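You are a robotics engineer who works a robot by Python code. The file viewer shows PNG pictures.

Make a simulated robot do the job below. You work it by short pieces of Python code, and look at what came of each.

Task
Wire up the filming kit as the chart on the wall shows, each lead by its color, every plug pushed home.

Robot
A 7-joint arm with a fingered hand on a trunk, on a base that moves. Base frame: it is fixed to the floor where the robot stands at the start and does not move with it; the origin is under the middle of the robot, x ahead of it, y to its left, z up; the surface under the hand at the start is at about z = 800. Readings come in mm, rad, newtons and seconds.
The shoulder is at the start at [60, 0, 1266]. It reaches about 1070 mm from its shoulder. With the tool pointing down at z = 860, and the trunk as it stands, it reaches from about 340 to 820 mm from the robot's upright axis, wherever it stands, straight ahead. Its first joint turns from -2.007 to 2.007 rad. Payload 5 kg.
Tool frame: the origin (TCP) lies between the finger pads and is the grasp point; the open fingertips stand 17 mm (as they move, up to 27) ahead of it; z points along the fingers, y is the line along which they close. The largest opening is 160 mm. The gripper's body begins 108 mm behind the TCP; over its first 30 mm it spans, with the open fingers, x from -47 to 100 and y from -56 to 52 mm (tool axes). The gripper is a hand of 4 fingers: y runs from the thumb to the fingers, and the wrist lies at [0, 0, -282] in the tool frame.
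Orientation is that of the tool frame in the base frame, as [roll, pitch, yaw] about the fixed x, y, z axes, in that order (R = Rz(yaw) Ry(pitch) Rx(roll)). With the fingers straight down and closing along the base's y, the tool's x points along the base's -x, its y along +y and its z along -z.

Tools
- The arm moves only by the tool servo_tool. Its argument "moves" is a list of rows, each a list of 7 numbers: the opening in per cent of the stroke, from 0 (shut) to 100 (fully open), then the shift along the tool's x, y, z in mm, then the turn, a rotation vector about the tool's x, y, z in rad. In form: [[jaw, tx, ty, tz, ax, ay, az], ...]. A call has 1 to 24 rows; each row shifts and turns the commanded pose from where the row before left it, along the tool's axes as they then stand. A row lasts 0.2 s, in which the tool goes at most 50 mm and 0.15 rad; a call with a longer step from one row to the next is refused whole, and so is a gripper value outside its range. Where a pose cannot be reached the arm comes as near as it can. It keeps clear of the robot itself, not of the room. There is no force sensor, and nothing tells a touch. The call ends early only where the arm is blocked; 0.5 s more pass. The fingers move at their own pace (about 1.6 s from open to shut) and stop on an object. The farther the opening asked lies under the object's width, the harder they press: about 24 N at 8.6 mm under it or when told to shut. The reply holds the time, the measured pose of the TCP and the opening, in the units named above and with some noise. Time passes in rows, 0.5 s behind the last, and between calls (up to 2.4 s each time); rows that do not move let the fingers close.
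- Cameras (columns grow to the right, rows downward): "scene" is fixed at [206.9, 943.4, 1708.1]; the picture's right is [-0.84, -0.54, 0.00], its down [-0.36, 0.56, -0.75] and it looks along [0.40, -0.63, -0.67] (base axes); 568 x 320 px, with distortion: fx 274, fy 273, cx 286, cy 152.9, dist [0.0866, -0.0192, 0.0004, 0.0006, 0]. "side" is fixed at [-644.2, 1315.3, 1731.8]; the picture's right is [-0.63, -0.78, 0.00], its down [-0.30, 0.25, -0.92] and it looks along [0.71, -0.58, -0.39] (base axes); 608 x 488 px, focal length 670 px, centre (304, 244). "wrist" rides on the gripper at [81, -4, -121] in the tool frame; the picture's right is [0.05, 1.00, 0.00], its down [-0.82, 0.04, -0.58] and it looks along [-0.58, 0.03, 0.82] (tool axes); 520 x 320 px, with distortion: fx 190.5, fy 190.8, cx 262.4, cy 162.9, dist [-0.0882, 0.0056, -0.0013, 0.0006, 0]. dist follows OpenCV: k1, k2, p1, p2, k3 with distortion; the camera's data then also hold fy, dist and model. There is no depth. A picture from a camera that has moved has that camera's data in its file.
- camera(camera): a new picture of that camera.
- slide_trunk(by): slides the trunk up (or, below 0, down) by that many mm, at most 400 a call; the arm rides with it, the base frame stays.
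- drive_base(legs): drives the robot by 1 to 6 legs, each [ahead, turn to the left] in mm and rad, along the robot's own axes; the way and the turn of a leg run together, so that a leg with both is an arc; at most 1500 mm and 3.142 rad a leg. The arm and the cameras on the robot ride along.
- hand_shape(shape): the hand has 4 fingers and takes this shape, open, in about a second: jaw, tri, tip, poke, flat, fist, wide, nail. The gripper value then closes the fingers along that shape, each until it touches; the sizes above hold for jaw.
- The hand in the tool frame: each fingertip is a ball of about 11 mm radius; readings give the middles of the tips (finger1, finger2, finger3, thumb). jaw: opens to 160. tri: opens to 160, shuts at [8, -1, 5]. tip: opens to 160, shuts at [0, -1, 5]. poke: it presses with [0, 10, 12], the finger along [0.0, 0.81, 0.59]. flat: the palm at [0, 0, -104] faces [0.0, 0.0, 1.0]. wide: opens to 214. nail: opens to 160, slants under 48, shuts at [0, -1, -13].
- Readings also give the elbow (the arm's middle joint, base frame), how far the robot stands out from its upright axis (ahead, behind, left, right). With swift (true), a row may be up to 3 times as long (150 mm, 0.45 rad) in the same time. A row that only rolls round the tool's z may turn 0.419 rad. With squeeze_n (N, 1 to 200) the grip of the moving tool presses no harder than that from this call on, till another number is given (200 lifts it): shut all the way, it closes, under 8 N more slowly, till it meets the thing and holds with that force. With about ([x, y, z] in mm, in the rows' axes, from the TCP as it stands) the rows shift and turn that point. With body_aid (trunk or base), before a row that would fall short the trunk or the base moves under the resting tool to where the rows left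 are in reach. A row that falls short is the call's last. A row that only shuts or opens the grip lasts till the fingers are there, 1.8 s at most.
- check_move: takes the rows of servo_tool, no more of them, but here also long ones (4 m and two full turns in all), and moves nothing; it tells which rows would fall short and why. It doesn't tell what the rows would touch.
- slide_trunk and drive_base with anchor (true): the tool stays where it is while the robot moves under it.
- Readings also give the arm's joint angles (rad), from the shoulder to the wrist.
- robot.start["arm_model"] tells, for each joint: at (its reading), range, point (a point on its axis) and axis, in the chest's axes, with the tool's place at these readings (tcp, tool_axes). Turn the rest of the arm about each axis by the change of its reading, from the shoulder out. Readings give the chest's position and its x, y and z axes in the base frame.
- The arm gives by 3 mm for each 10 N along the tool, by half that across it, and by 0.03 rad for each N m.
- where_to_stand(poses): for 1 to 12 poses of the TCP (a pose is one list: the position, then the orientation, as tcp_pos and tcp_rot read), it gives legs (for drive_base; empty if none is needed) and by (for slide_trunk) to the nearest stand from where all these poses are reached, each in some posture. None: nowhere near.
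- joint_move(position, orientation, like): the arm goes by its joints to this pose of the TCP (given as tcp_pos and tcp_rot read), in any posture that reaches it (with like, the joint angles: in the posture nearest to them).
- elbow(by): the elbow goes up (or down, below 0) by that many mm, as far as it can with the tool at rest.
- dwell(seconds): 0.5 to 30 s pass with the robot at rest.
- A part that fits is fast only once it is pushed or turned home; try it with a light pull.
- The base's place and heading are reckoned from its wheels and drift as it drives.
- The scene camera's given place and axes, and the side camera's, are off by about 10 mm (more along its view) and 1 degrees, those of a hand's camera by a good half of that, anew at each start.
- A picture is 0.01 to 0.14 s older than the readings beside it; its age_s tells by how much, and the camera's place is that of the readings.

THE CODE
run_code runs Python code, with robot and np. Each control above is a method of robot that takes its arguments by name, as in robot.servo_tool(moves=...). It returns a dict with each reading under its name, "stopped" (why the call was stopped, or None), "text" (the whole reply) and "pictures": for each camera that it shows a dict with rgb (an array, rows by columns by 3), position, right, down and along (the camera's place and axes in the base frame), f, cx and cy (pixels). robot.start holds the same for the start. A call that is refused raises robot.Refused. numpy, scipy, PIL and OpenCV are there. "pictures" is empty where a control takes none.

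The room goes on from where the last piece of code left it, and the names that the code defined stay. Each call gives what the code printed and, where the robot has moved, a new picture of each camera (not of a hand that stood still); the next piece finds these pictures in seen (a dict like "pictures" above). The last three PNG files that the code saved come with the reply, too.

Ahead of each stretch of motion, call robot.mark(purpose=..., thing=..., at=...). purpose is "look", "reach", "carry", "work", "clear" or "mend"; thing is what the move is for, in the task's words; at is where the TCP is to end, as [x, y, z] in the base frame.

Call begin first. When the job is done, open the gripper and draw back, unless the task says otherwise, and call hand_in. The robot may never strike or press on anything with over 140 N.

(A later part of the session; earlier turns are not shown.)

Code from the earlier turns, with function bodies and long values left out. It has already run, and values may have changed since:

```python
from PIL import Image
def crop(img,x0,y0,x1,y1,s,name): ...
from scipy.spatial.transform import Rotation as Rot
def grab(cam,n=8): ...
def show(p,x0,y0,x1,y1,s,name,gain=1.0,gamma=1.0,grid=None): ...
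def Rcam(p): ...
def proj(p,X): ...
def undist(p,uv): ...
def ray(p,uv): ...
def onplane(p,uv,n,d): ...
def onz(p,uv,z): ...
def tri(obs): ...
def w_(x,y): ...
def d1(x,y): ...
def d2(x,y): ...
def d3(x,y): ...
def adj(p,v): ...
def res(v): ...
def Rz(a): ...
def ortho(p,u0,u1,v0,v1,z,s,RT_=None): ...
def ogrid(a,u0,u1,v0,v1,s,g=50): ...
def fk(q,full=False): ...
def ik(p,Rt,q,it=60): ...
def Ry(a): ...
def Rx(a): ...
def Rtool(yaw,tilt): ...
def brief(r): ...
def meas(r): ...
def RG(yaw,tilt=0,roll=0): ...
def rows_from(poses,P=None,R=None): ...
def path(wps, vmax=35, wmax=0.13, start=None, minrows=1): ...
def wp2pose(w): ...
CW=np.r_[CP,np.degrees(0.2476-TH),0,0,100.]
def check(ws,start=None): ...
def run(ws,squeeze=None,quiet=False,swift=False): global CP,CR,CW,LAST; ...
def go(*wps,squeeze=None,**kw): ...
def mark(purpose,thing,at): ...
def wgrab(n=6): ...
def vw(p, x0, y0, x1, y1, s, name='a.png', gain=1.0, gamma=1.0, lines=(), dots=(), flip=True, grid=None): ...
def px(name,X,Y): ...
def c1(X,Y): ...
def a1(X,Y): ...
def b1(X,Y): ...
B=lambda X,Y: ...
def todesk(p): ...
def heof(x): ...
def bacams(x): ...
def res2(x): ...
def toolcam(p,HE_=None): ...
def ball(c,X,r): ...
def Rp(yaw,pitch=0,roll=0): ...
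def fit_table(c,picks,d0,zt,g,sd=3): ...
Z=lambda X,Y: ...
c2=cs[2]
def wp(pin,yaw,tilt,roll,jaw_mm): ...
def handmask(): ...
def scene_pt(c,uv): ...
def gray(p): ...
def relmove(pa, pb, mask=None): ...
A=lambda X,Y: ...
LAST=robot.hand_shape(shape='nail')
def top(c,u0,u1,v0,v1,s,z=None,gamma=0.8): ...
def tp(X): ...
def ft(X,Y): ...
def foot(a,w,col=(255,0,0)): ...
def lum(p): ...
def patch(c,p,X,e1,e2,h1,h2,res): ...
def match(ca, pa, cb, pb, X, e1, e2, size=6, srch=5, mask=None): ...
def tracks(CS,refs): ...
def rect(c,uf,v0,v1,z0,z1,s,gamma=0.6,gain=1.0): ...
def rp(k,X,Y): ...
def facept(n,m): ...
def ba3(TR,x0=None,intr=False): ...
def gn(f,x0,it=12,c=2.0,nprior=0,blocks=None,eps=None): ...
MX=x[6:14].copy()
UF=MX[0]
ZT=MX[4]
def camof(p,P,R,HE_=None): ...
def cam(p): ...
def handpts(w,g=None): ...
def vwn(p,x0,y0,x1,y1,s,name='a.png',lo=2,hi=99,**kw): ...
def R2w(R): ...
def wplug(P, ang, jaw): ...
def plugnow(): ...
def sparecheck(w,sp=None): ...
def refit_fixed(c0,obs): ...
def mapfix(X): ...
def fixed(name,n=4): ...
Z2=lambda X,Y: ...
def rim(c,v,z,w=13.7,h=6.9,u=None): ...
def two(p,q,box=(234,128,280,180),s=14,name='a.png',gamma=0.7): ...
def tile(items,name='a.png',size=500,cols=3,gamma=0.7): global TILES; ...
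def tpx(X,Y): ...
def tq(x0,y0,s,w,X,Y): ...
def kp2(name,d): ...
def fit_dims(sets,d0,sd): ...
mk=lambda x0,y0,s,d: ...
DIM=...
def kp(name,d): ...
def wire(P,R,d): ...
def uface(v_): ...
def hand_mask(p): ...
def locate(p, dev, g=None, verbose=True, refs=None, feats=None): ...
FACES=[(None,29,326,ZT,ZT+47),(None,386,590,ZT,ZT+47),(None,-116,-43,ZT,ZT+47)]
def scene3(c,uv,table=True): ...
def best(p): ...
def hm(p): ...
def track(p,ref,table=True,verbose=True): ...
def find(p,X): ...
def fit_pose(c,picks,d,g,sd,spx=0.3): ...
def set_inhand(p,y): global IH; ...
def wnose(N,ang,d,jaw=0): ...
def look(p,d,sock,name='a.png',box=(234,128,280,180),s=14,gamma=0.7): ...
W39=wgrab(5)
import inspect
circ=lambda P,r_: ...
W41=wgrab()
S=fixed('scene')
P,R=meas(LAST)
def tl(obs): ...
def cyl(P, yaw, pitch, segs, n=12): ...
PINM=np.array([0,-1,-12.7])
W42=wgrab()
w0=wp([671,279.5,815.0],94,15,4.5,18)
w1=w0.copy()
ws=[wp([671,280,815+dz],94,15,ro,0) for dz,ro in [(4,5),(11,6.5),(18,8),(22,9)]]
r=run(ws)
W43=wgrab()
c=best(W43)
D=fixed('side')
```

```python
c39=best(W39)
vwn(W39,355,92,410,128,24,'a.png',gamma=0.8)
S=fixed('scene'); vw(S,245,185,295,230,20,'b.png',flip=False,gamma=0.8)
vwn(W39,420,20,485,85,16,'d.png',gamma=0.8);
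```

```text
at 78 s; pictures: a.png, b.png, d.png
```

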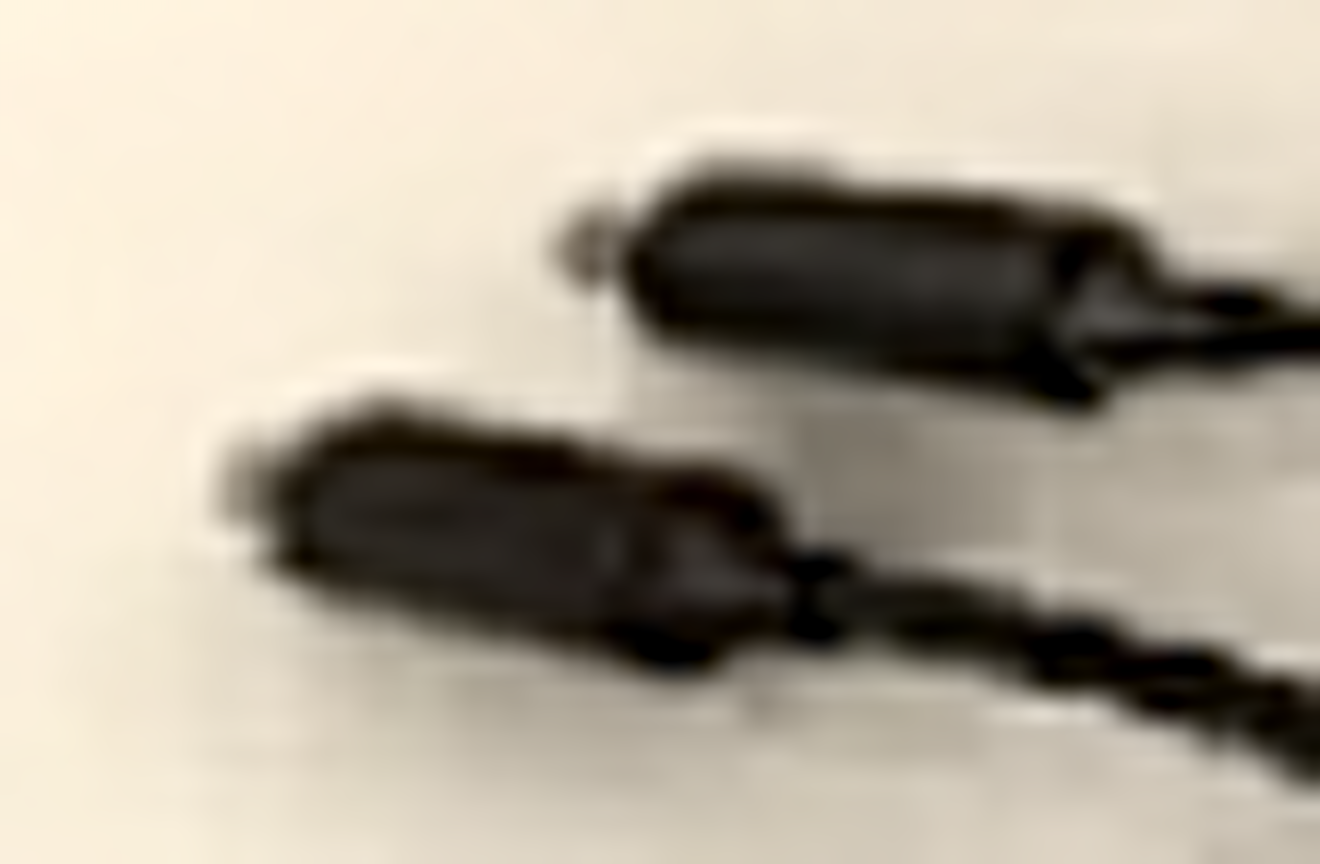

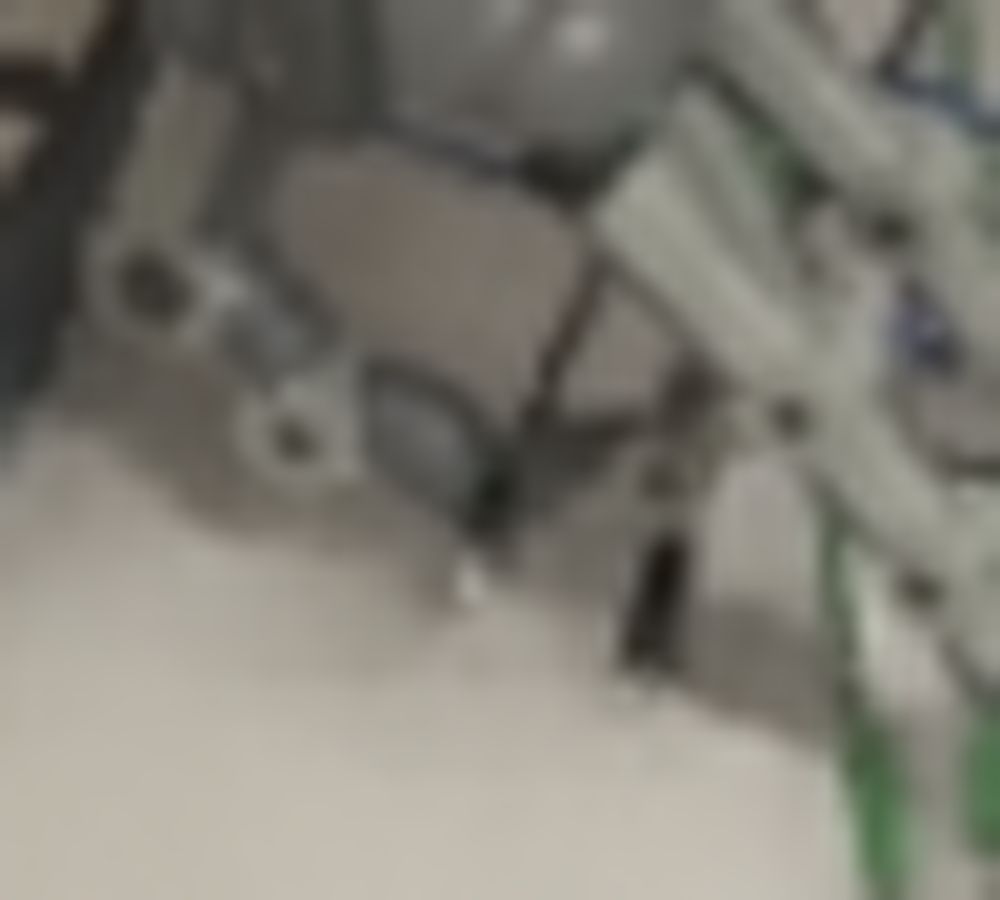

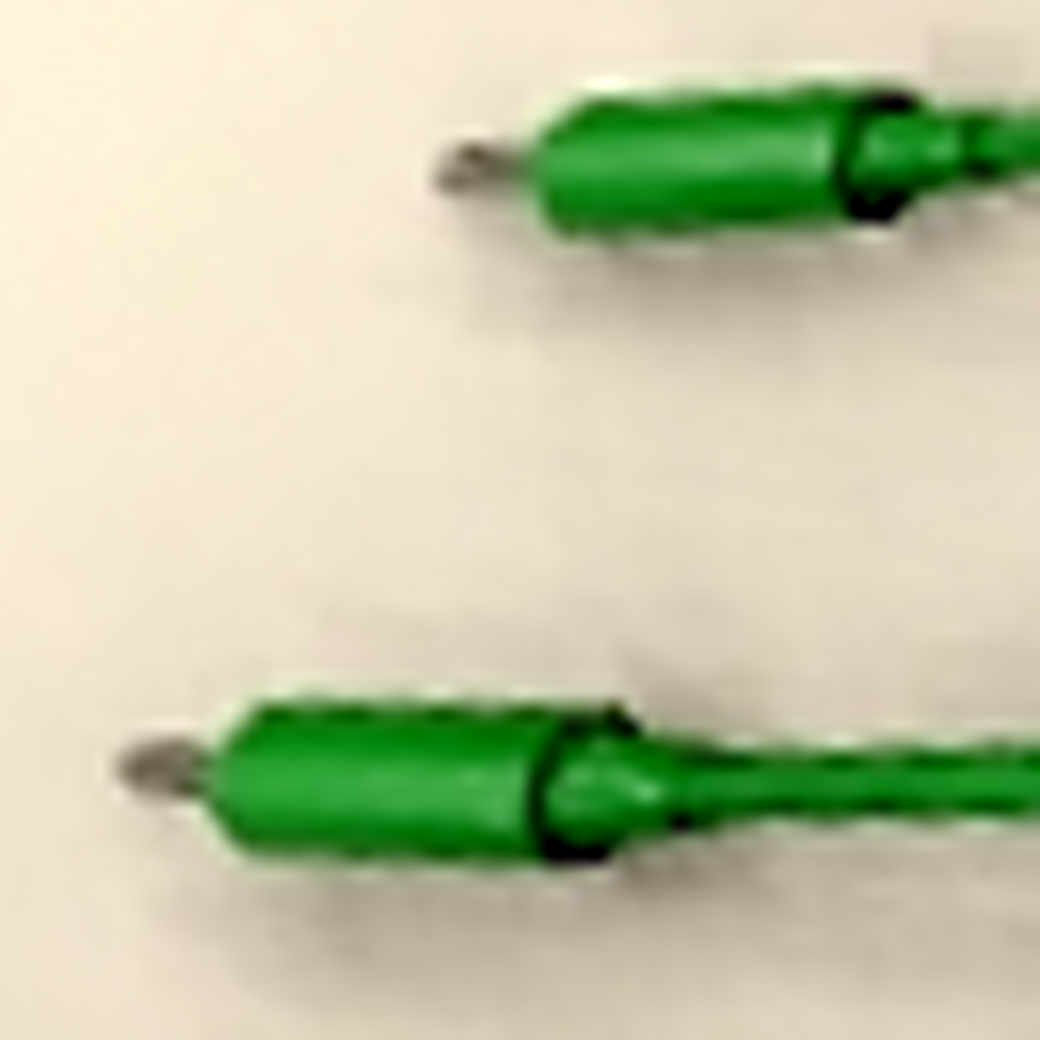

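```python
for nm,pts in [('a',[(1110,305),(690,255),(580,247)]),('a',[(700,568),(350,503),(240,485)]),('d',[(885,157),(580,165),(440,170)]),('d',[(590,790),(255,782),(122,770)])]:
    X=np.array([onz(c39,px(nm,*p),ZT+5) for p in pts]).reshape(3,3); print(X.round(1).tolist(),np.linalg.norm(np.diff(X,axis=0),axis=1).round(1))
nS=px('b',470,592); nD=px('c',268,527)
vwn(W43,215,120,315,195,13,'a.png',gamma=0.7)
c=best(W43)
X,e=tri([(S,nS),(D,nD),(c,px('a',765,255))]); print('nose',X.round(1),e, (W43['TR'].T@(X-W43['TP'])).round(1))
X,e=tri([(D,nD),(c,px('a',765,255))]); print('nose',X.round(1),e, (W43['TR'].T@(X-W43['TP'])).round(1))
for L in [35,36,37]:
    rr=ray(c,px('a',752,640)); t=np.linspace(100,200,2001); Y=c['position']+t[:,None]*rr; d=np.linalg.norm(Y-X,axis=1); i=np.argmin(np.abs(d-L)+(t>t[np.argmin(d)])*100)
    print(L,Y[i].round(1),(W43['TR'].T@(Y[i]-W43['TP'])).round(1),t[i])
print(np.degrees(np.arccos(ray(c,px('a',668,640))@ray(c,px('a',838,640)))))
```

```text
[[658.7, 260.0, 807.4], [652.6, 287.2, 807.4], [650.7, 294.4, 807.4]] [27.9  7.4]
[[638.4, 269.2, 807.4], [633.8, 292.8, 807.4], [632.1, 300.4, 807.4]] [24.   7.8]
[[586.2, 297.0, 807.4], [574.0, 322.4, 807.4], [567.8, 334.7, 807.4]] [28.2 13.7]
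[[549.4, 275.1, 807.4], [536.1, 300.6, 807.4], [530.5, 312.2, 807.4]] [28.8 12.8]
nose [667.  306.3 826.7] [array([-0.2, -0.1]), array([-0.2,  0. ]), array([ 1.2, -0.4])] [-22.9  -1.3   4.6]
nose [667.6 305.8 826.8] [array([-0.3, -0.2]), array([ 0.7, -0.5])] [-22.5  -1.8   4.3]
35 [670.6 271.  824.7] [11.8 -2.8 -2.8] 145.85
36 [670.8 270.  825.7] [12.5 -2.8 -4.1] 144.4
37 [671.1 269.  826.7] [13.3 -2.8 -5.3] 142.95
3.9267354497507077
at 78 s; pictures: a.png
```

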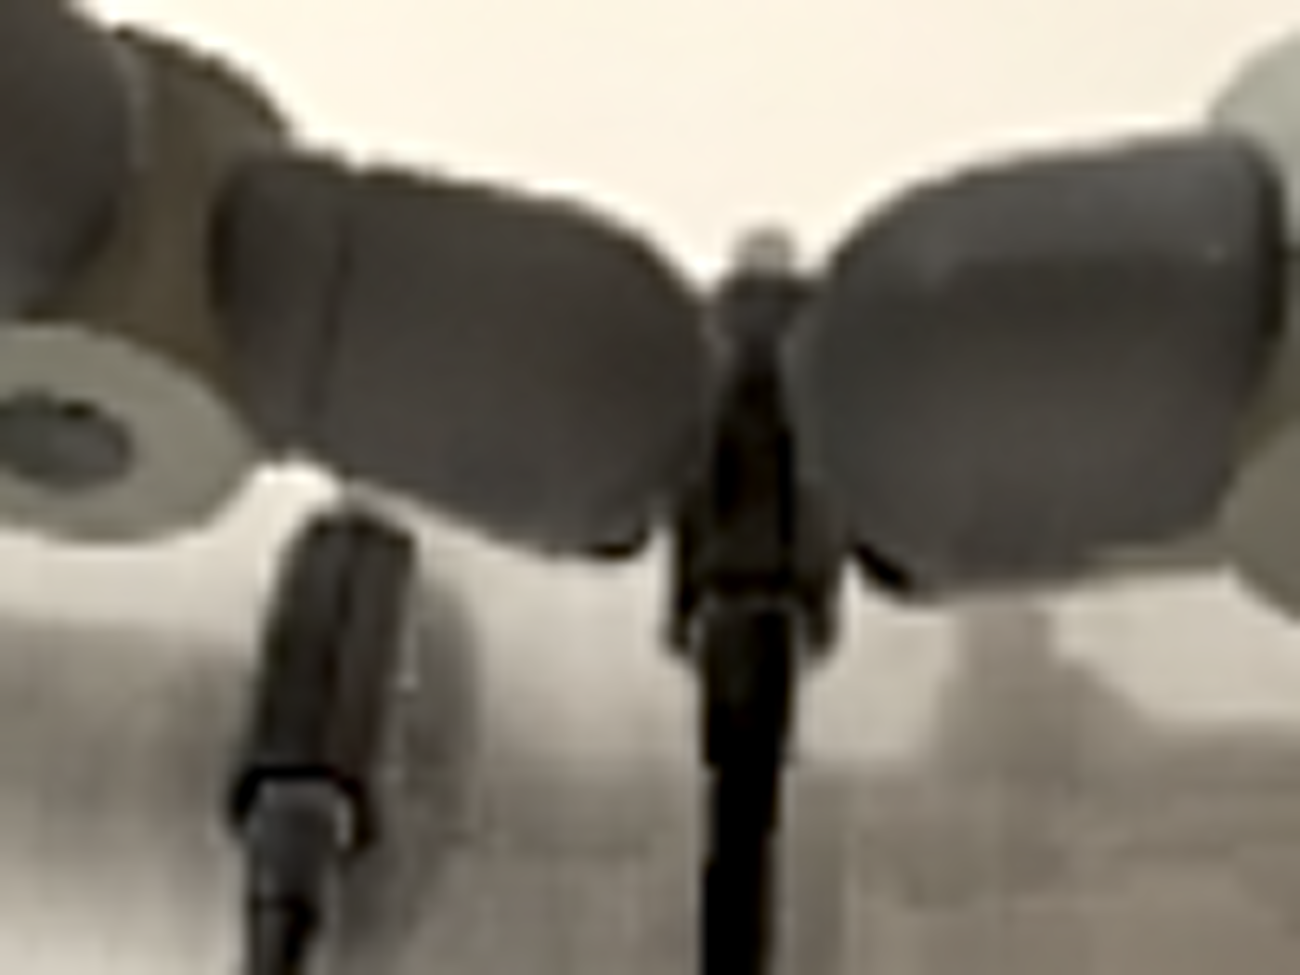

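```python
DIM['B']=np.array([27,10,10,8,5.5,5.5,1,0.5]); DIM['J']=np.array([28,10,10,12.5,3.5,3.5,1.5,0.8])
def ih_round(nose_t,rear_t,d):
    global IH
    ax=np.array(nose_t,float)-rear_t; ax/=np.linalg.norm(ax); y=np.array([0,1.,0]); y-=ax*(ax@y); y/=np.linalg.norm(y)
    IH=(np.array(nose_t,float)-ax*(d[3]+d[6]),np.stack([ax,y,np.cross(ax,y)],1))
ih_round([-22.7,-1.7,4.5],[12.5,-2.8,-4.1],DIM['B'])
P,R=plugnow(); print(P,Rot.from_matrix(R).as_euler('ZYX',degrees=True))
def uface(v): return UF+MX[1]*(v-170)
print(uface(298))
wl=[wplug([684,352,845],[72,0,13],0),wplug([728,337,842],[30,0,20],0),wplug([750,298,825.5],[0,0,23],0)]
ws=path(wl,vmax=30); print(len(ws),check(ws)[:300]); print(np.round(wl,1))
mark('carry','black lead to MIXER power',wl[-1][:3])
r=run(ws,squeeze=12); print(r['fingertips'])
W44=wgrab(); c=best(W44)
vwn(W44,215,120,315,205,12,'a.png',gamma=0.6)
D=fixed('side'); vw(D,200,270,320,360,9,'c.png',flip=False,gamma=0.7);
```

```text
[669.039 297.29  826.044] [95.519 -1.526  8.96 ]
773.2846811841284
15 every row is in reach
fingertips at the last pose, as now bent (base frame): [[598.0, 555.0, 865.0], [644.0, 466.0, 840.0], [657.0, 561.0, 877.0], [649.0, 441.0, 831.0]]
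[[677.2 339.4 844.5  70.2  13.3  13.    0. ]
 [714.5 332.2 841.9  28.1  13.1  20.    0. ]
 [735.9 300.6 825.5  -1.9  13.   23.    0. ]]
t 81.8 cmd [735.9 300.6 825.5  -1.9  13.   23.    0. ] err [0.  0.6 0.1] [-0.07 -0.08 -0.1 ] w 1.5 q [ 0.54  1.16  0.62  1.78 -0.79  0.22 -1.11] tips [-0.5, 11.0, -11.0] [-0.1, -16.1, -13.7]
[[29.1, 94.4, 5.0], [-0.5, 11.0, -11.0], [-30.2, 94.8, 4.8], [-0.1, -16.1, -13.7]]
at 82 s; pictures: scene, wrist, side, a.png, c.png
```

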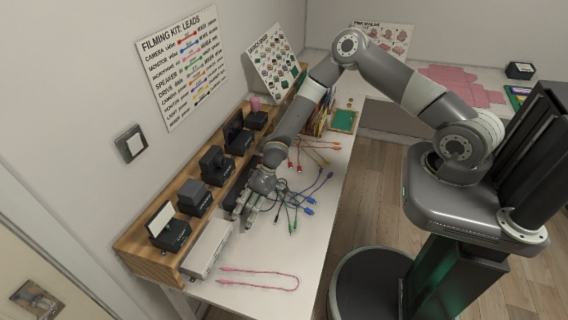

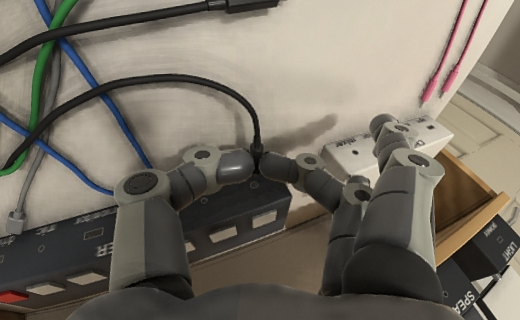

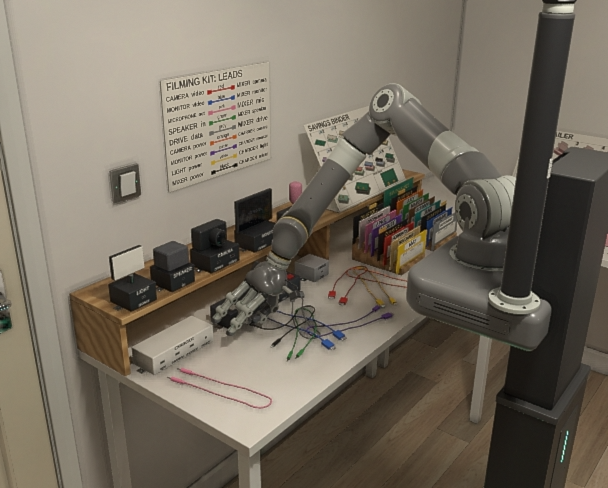

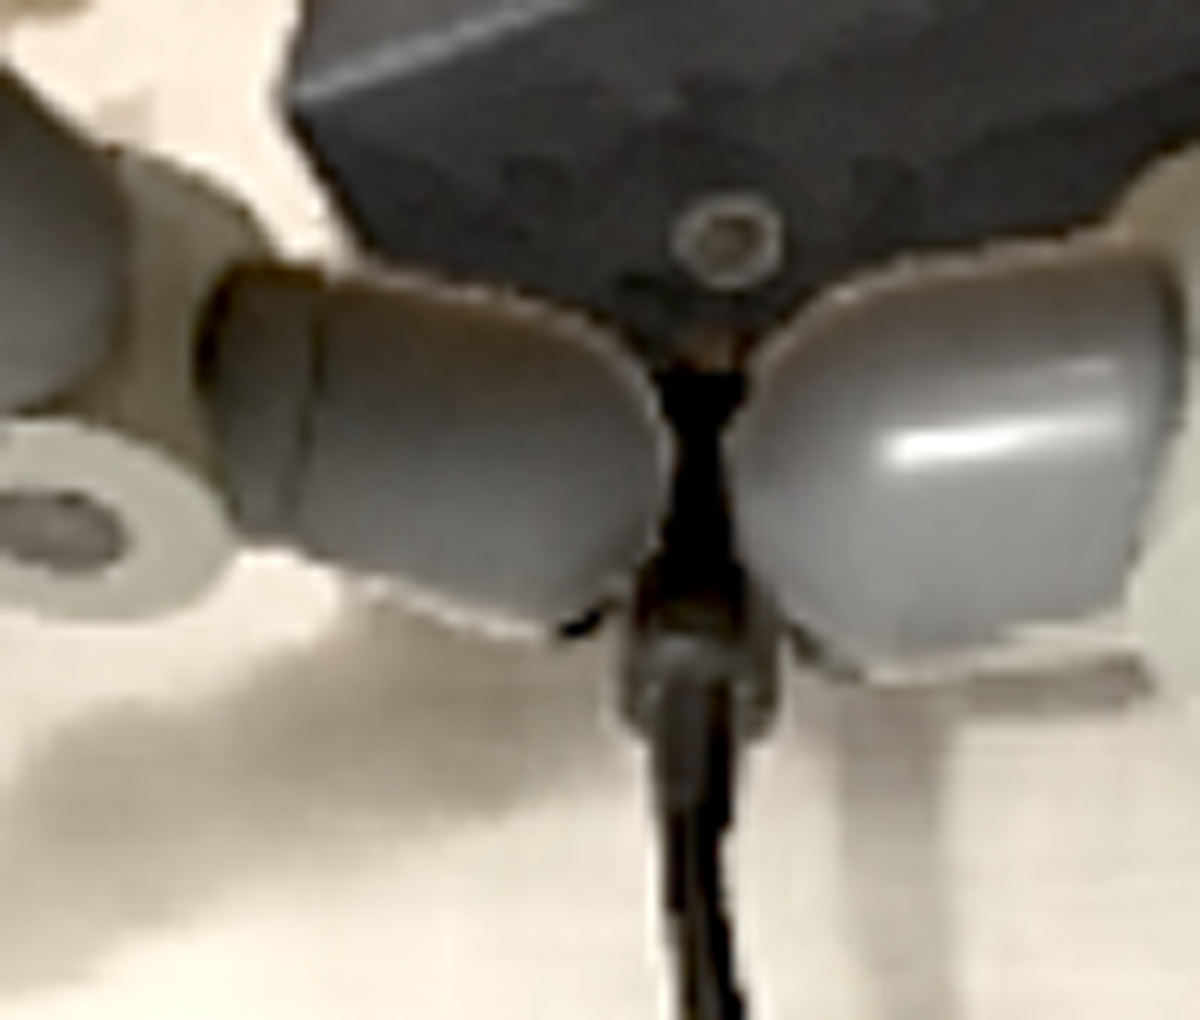

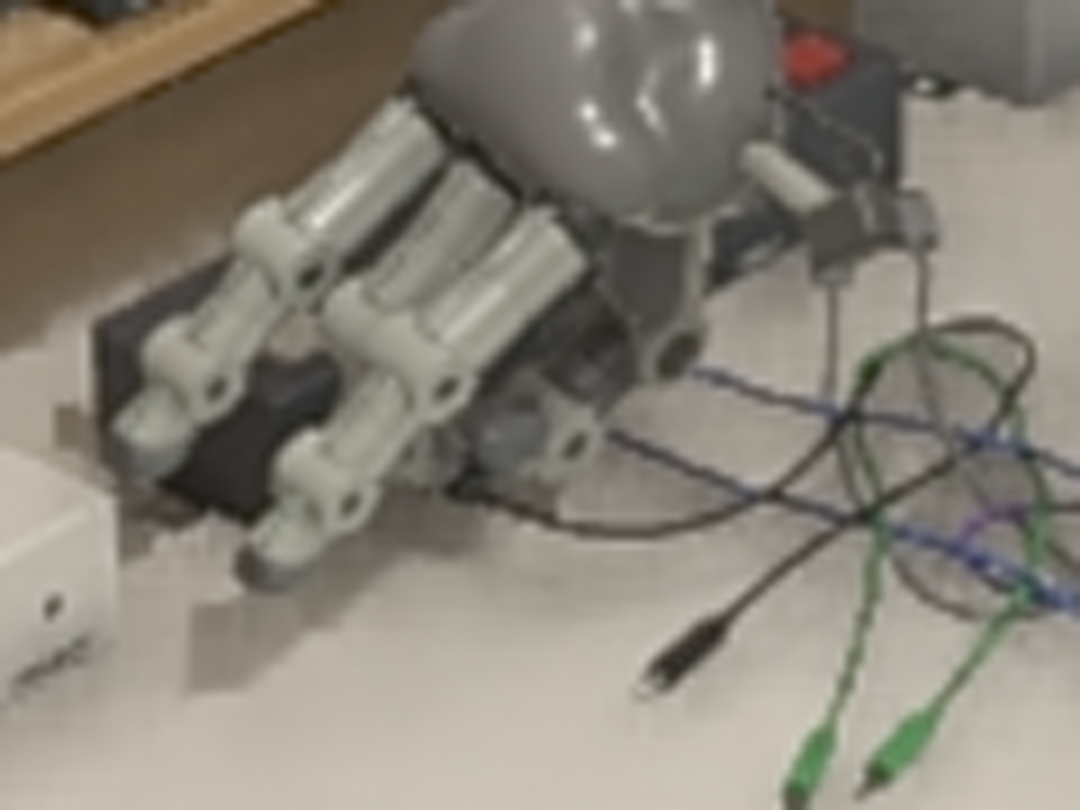

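```python
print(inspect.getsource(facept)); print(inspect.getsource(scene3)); print(FACES)
c=best(W44); sp=px('a',727,242)
print(facept(c,sp))
c2=track(W44,W39); print(facept(c2,sp))
P,R=W44['TP']+W44['TR']@IH[0],W44['TR']@IH[1]; N=P+R@[9,0,0]; print(N,proj(c2,N),px('a',708,350))
```

```text
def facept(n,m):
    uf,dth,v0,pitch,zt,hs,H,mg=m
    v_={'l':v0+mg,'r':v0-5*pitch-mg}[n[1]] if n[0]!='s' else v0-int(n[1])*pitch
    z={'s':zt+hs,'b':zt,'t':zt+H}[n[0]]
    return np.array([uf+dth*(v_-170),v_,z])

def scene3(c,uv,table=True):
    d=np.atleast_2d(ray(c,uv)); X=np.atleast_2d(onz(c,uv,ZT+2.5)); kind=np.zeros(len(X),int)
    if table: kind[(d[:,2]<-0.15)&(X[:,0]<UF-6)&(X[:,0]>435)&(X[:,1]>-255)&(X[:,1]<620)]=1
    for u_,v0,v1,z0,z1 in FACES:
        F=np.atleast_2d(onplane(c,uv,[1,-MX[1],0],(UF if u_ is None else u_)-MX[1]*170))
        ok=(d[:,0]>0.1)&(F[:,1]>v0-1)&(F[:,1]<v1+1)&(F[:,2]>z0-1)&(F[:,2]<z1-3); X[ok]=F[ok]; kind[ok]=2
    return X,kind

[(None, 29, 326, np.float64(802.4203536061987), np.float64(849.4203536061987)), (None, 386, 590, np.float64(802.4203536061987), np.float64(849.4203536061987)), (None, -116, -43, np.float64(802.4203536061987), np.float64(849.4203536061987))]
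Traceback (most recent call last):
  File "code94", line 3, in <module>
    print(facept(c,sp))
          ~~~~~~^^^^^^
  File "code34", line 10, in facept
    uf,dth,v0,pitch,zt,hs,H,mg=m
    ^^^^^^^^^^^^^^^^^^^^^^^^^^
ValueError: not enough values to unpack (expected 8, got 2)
at 82 s; pictures: none, as the robot has not moved
```

```python
def onface(c,uv,u_=None): return np.array(onplane(c,uv,[1,-MX[1],0],(UF if u_ is None else u_)-MX[1]*170)).reshape(-1,3).squeeze()
c=best(W44); sp=px('a',727,242)
print(onface(c,sp), facept('s0',MX))
c2=track(W44,W39); print(onface(c2,sp))
P,R=W44['TP']+W44['TR']@IH[0],W44['TR']@IH[1]; N=P+R@[9,0,0]; print(N,proj(c2,N),px('a',708,350))
Image.fromarray(rect(c2,uface(298),180,340,800,860,8,gamma=0.5)).save('b.png')
Image.fromarray(rect(c2,uface(480),380,600,800,860,6,gamma=0.9)).save('c.png')
```

```text
[773.294 295.683 825.71 ] [773.285 298.011 825.25 ]
track: too few
[773.293 295.741 825.726]
[759.006 298.353 825.587] [256.426 174.37 ] [255.458 175.292]
at 82 s; pictures: b.png, c.png
```

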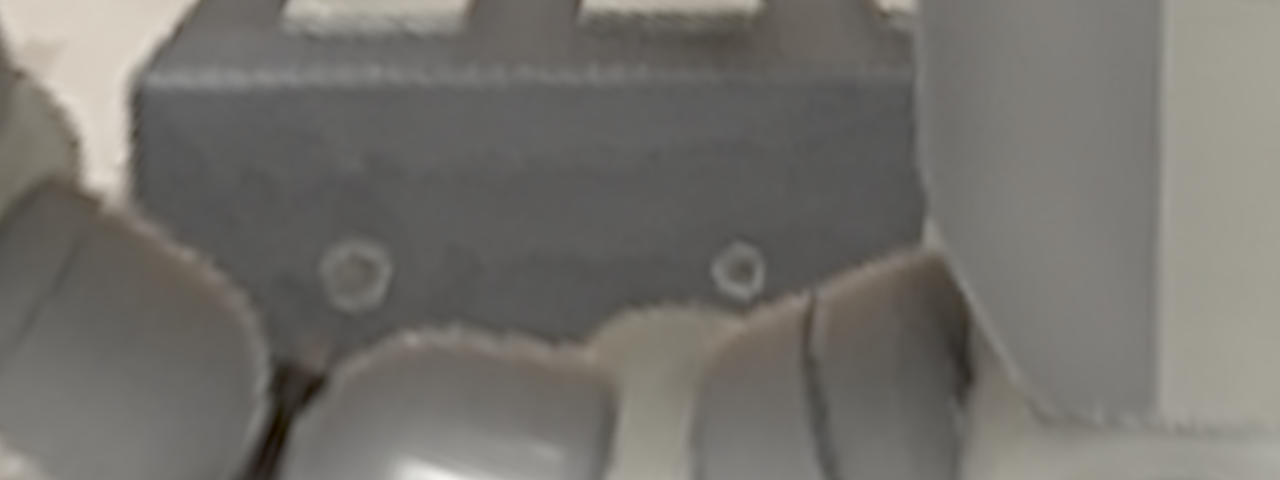

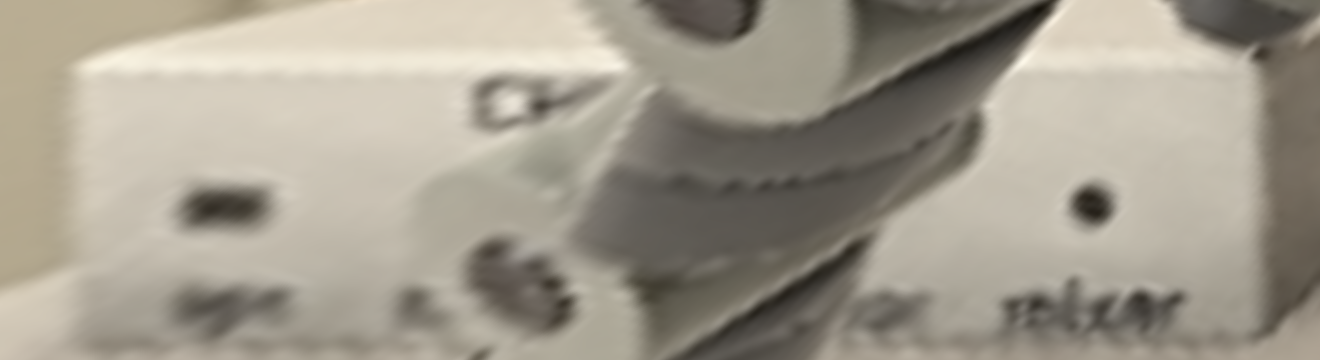

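```python
ih_round([-22.7,-2.4,4.5],[12.5,-3.0,-4.1],DIM['B'])
dB=DIM['B']
def circ(P,R,x,r_): 
    a=np.linspace(0,2*np.pi,25); return P+np.stack([np.full_like(a,x),r_*np.cos(a),r_*np.sin(a)],1)@R.T
def lookr(p,d,sock,rs,name='a.png',box=(236,136,276,190),s=16,gamma=0.6):
    c=best(p); P,R=p['TP']+p['TR']@IH[0],p['TR']@IH[1]; print('model nose',(P+R@[d[3]+d[6],0,0]).round(1),'ang',Rot.from_matrix(R).as_euler('ZYX',degrees=True).round(1)*[1,-1,1])
    L=[(proj(c,circ(P,R,x,r_)),(0,255,0)) for x,r_ in [(-d[0],d[1]/2),(0,d[1]/2),(d[3]+d[6],d[4]/2-d[7])]]+[(proj(c,circ(np.array(sock,float),np.eye(3),0,rs)),(255,0,0))]
    a=vwn(p,*box,s,name,gamma=gamma); b=vwn(p,*box,s,None,gamma=gamma,lines=L)
    Image.fromarray(np.hstack([a,b])).save(name)
SK=np.array([773.3,295.7,825.6])
mark('work','black plug into MIXER power',wnose(SK+[9,0,0],[0,0,23],dB)[:3])
r=go(wnose(SK+[-2.5,-0.3,0],[0,0,23],dB),vmax=6,minrows=3)
W45=wgrab(10); lookr(W45,dB,SK,3.9)
```

```text
t 82.9 cmd [747.7 298.4 825.8  -1.   13.3  23.    0. ] err [-0.4 -0.6 -1. ] [0.08 0.04 0.35] w 2.0 q [ 0.56  1.2   0.65  1.73 -0.8   0.26 -1.17] tips [-0.5, 11.0, -11.0] [-0.2, -15.9, -14.4]
model nose [770.6 295.2 825.1] ang [ 0.2 -0.  23.1]
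at 83 s; pictures: scene, wrist, side, a.png
```

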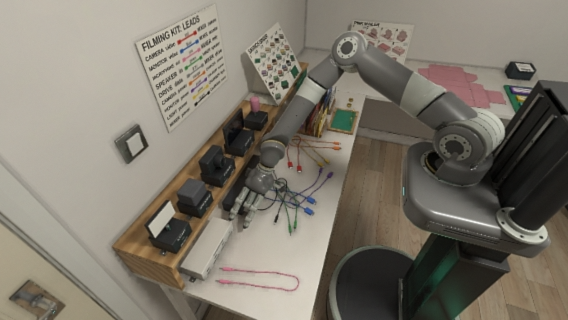

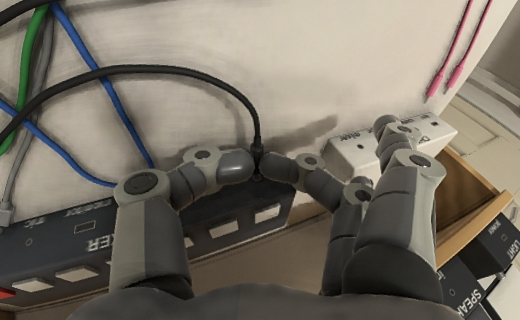

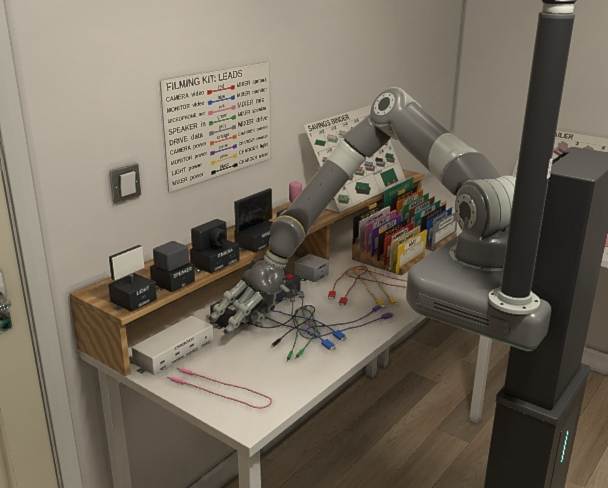

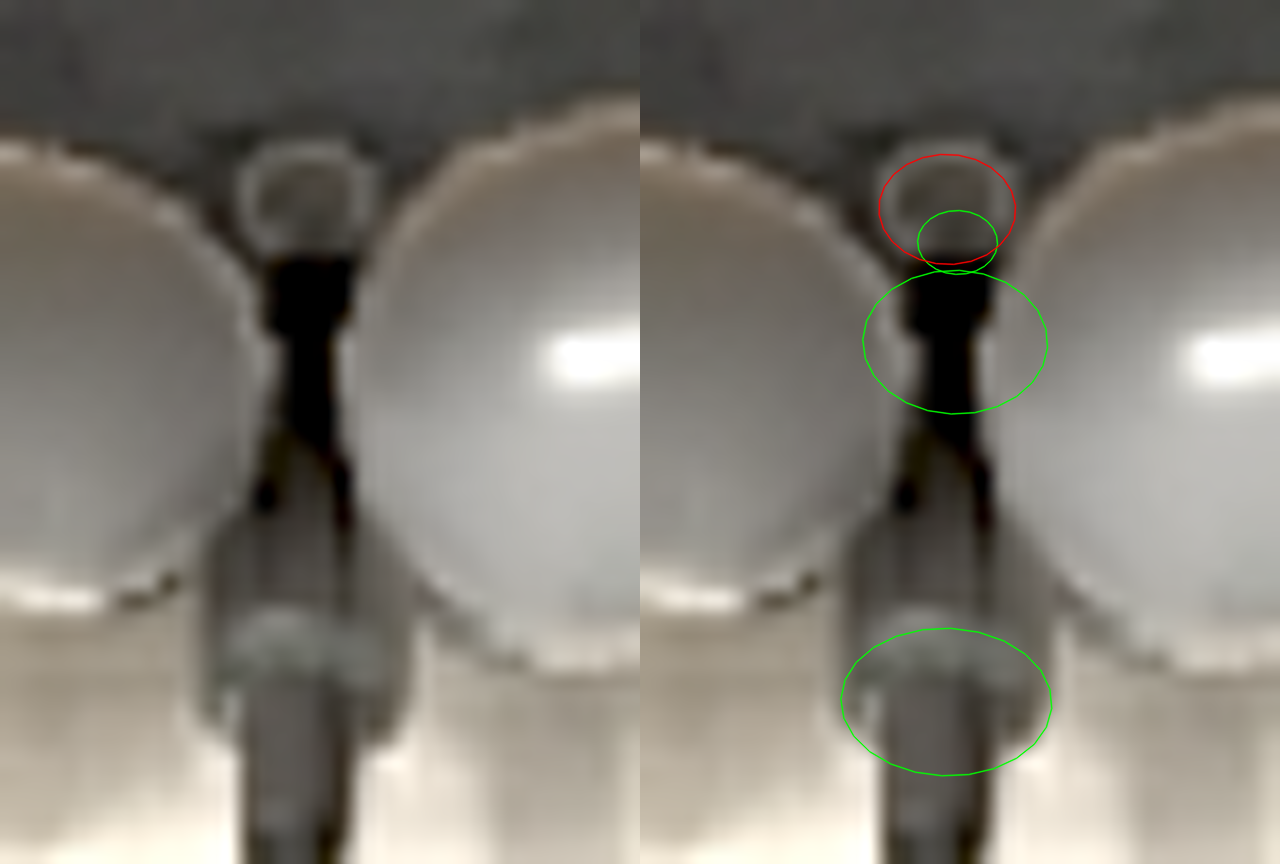

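```python
r=go(wnose(SK+[4.5,0.1,0],[0,0,23],dB),vmax=3,minrows=3); print(r['fingertips'])
W46=wgrab(10); lookr(W46,dB,SK,3.9)
```

```text
t 84.2 cmd [754.7 298.8 825.8  -1.   13.3  23.    0. ] err [-1.   0.7  1.1] [ 0.06 -0.13  0.35] w 2.0 q [ 0.56  1.2   0.66  1.71 -0.8   0.28 -1.18] tips [-0.5, 11.0, -11.0] [0.1, -17.1, -13.6]
[[29.2, 96.0, 4.4], [-0.5, 11.0, -11.0], [-30.0, 96.4, 3.2], [0.1, -17.1, -13.6]]
model nose [777.3 296.2 826.2] ang [ 0.2  0.1 23. ]
at 84 s; pictures: scene, wrist, side, a.png
```

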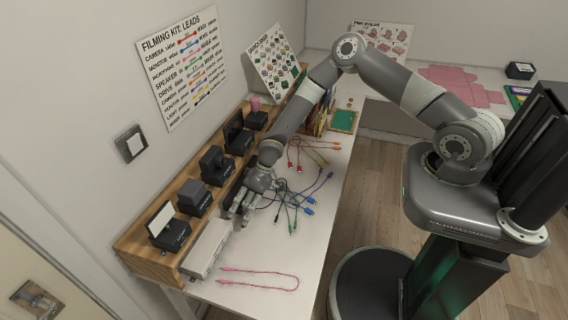

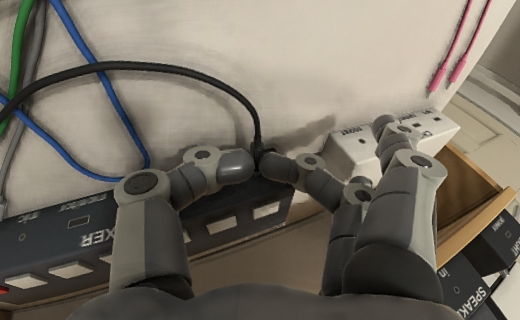

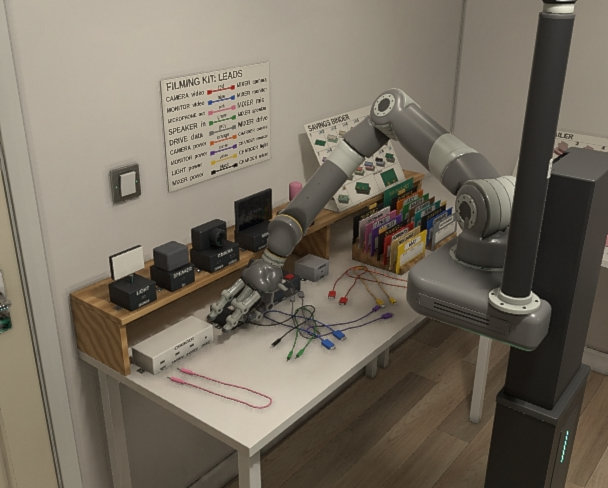

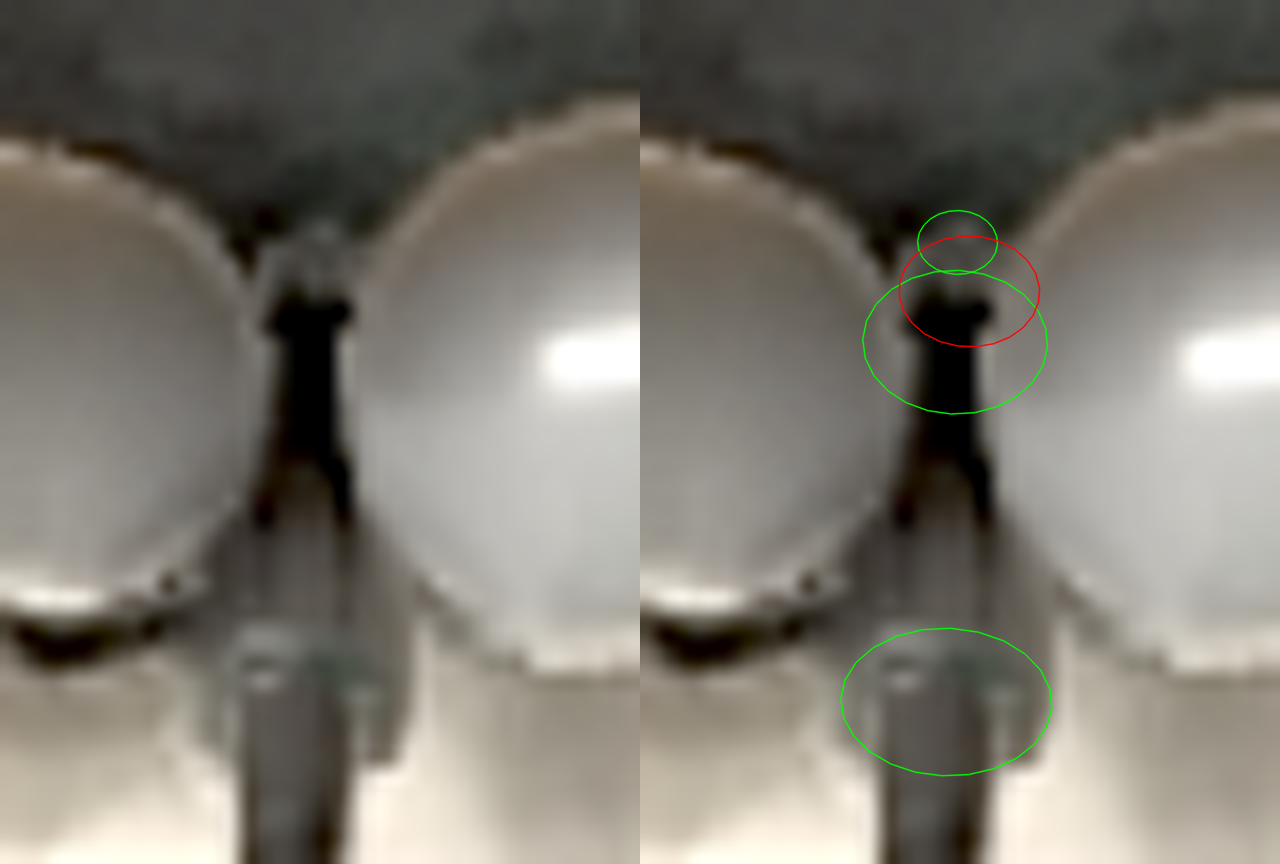

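```python
best(W45); print(W45['TP']-W45['CP'])
c46=track(W46,W45); print(W46['TP']-W45['TP'],sparecheck(CW))
W46b=wgrab(30); W46b['TP'],W46b['TR']=W46['TP'],W46['TR']
a=[vwn(p,246,166,266,186,30,None,gamma=0.8,lo=1,hi=90) for p in (W44,W45,W46b)]
Image.fromarray(np.hstack(a)).save('a.png')
a=[vwn(p,244,134,268,160,24,None,gamma=0.8,lo=1,hi=90) for p in (W44,W45,W46b)]
Image.fromarray(np.hstack(a)).save('b.png')
D=fixed('side',12); vwn(D,225,305,275,345,22,'c.png',flip=False,gamma=0.6);
```

```text
[-0.18  -0.3   -0.476]
track [-0.33  0.    0.77] [ 0.04 -0.08  0.19] sd [0.08 0.12 0.08] n 21 23 res 0.12
[6.851 0.704 1.242] [array([786.2, 385.5, 866.9]), array([729. , 391.9, 853.1])]
at 84 s; pictures: a.png, b.png, c.png
```

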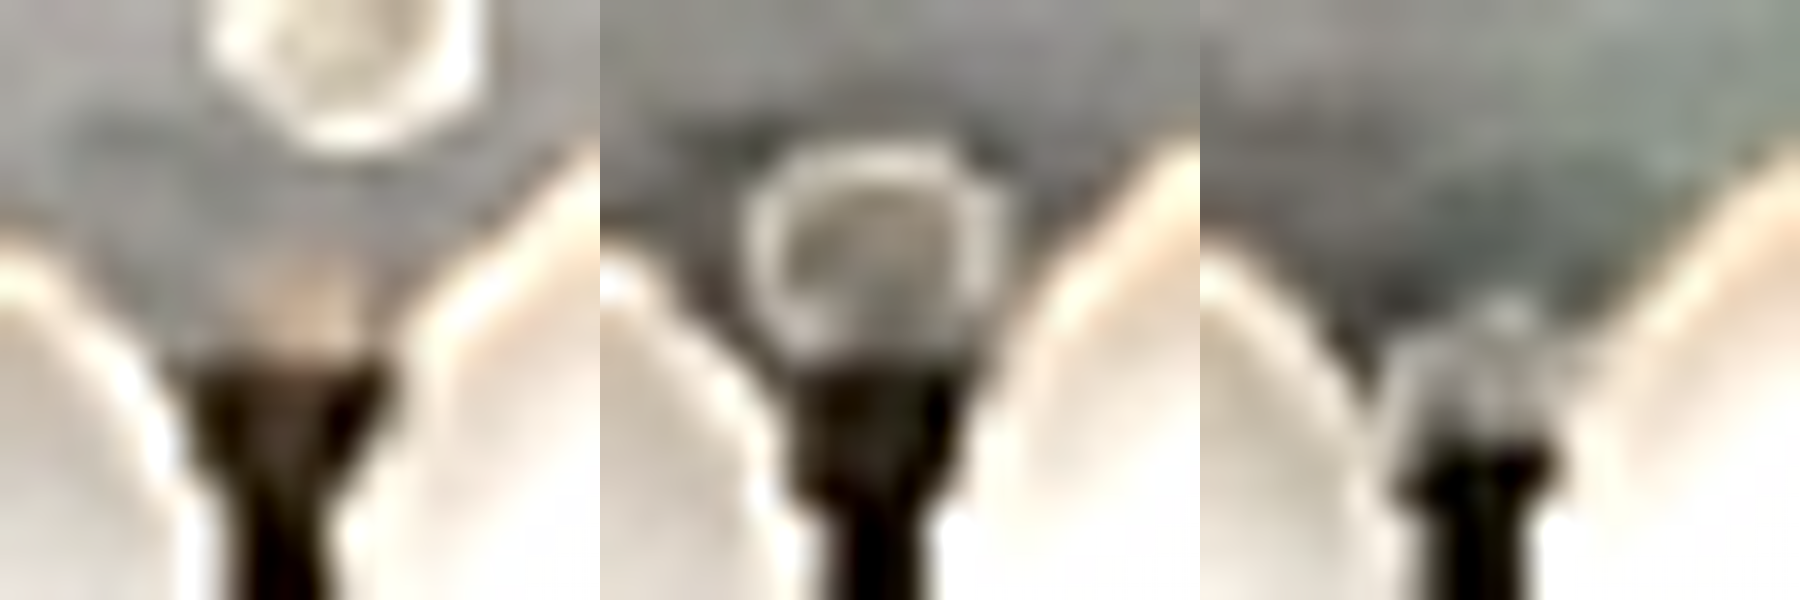

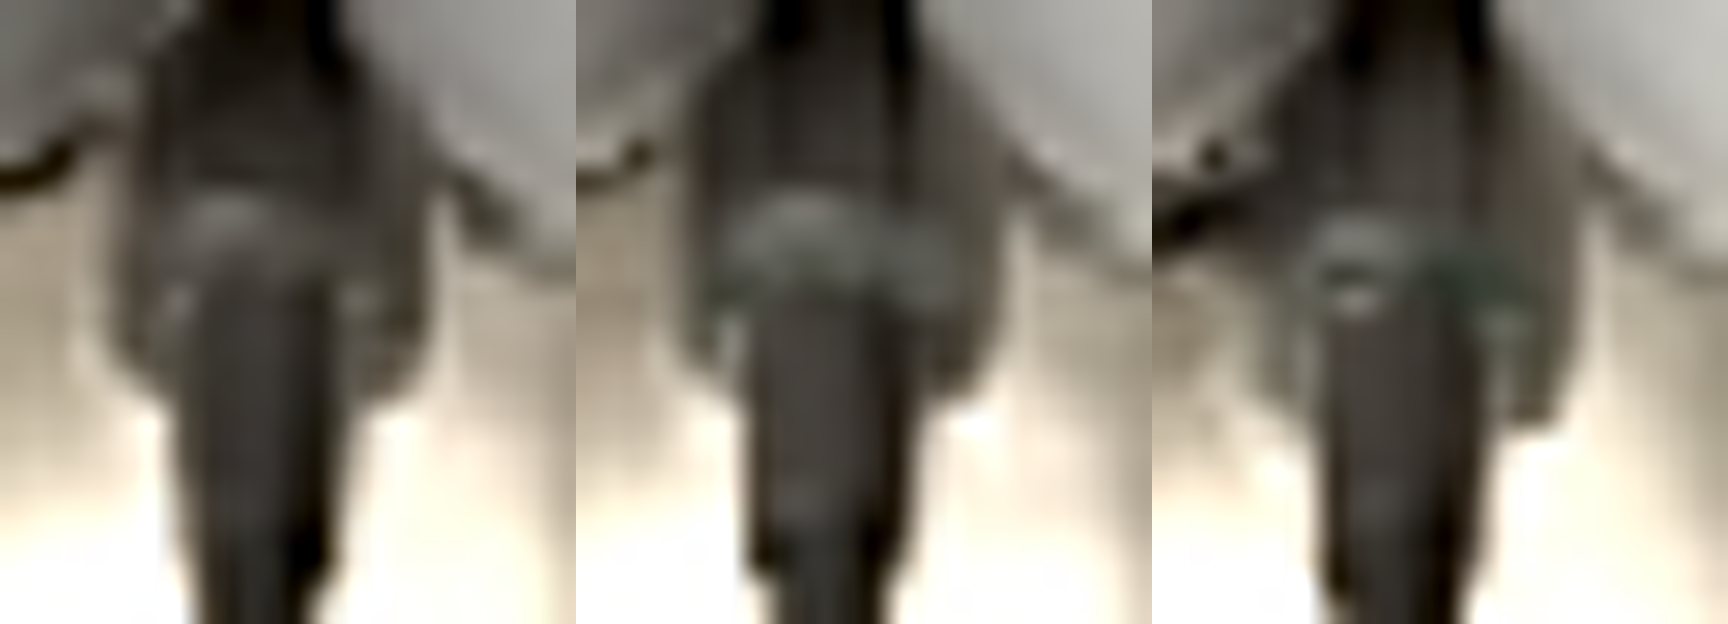

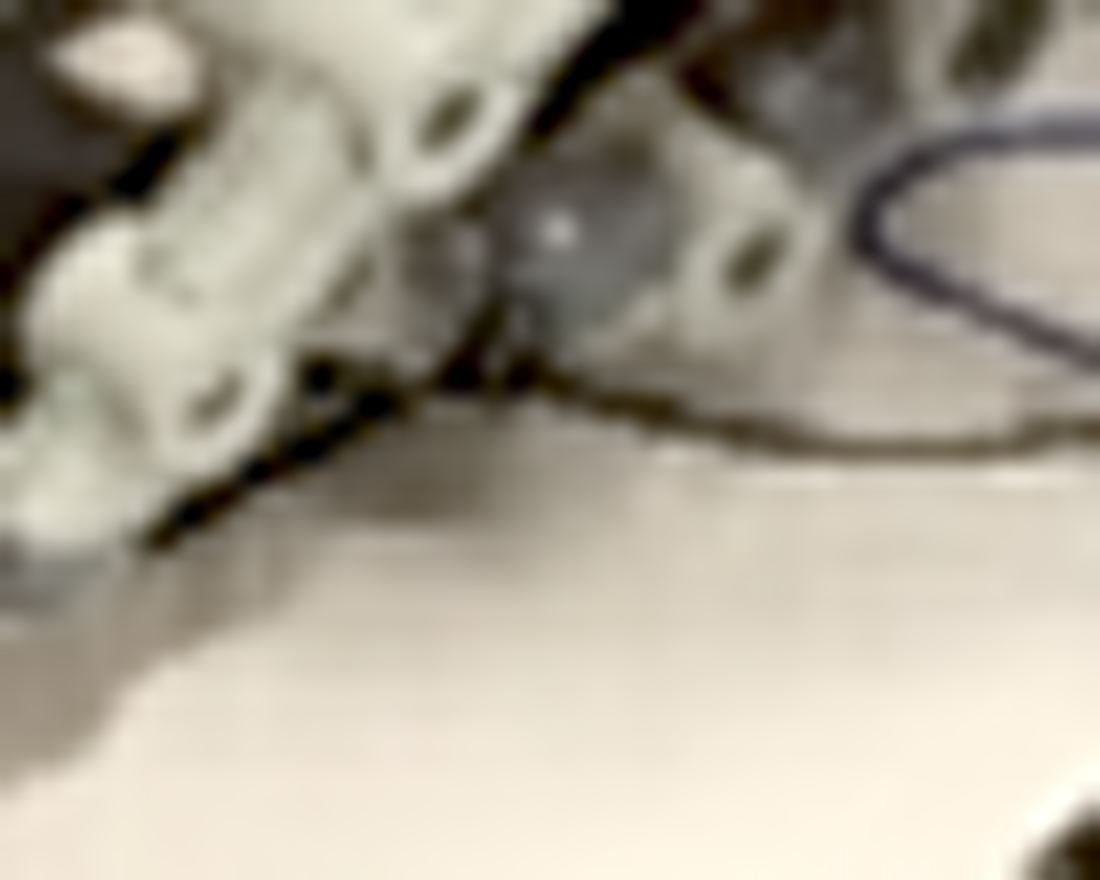

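```python
def nudge(du=0,dv=0,dz=0,n=1,squeeze=None,jaw=None):
    w0=CW.copy(); d=np.r_[du,dv,dz,0,0,0,0]; ws=[w0+d*(i+1)/n for i in range(n)]
    if jaw is not None:
        for w in ws: w[6]=jaw/1.6
    return run(ws,squeeze)
w0=CW.copy()
r=run([w0+[-1,-0.2,-0.4,0,0,0,0],w0+[-1,-0.5,-1.7,0,0,0,0]])
W47=wgrab(12); c47=track(W47,W45); print(W47['TP']-W46['TP'])
def strip(ps,box=(246,136,266,188),s=18,name='a.png',**kw):
    kw.setdefault('gamma',0.8); kw.setdefault('lo',1); kw.setdefault('hi',90)
    a=[vwn(p,*box,s,name,**kw) for p in ps]; Image.fromarray(np.hstack(a)).save(name)
strip([W44,W45,W46b,W47])
```

```text
t 84.9 cmd [753.7 298.3 824.1  -1.   13.3  23.    0. ] err [ 0.   1.4 -0.1] [ 0.06 -0.13  0.35] w 2.0 q [ 0.56  1.21  0.65  1.71 -0.81  0.27 -1.18] tips [-0.5, 11.0, -11.0] [0.1, -17.1, -13.6]
track [-0.03  0.37  0.24] [ 0.07 -0.06  0.25] sd [0.07 0.12 0.07] n 22 20 res 0.08
[-0.705 -0.13  -2.228]
at 85 s; pictures: scene, wrist, side, a.png
```

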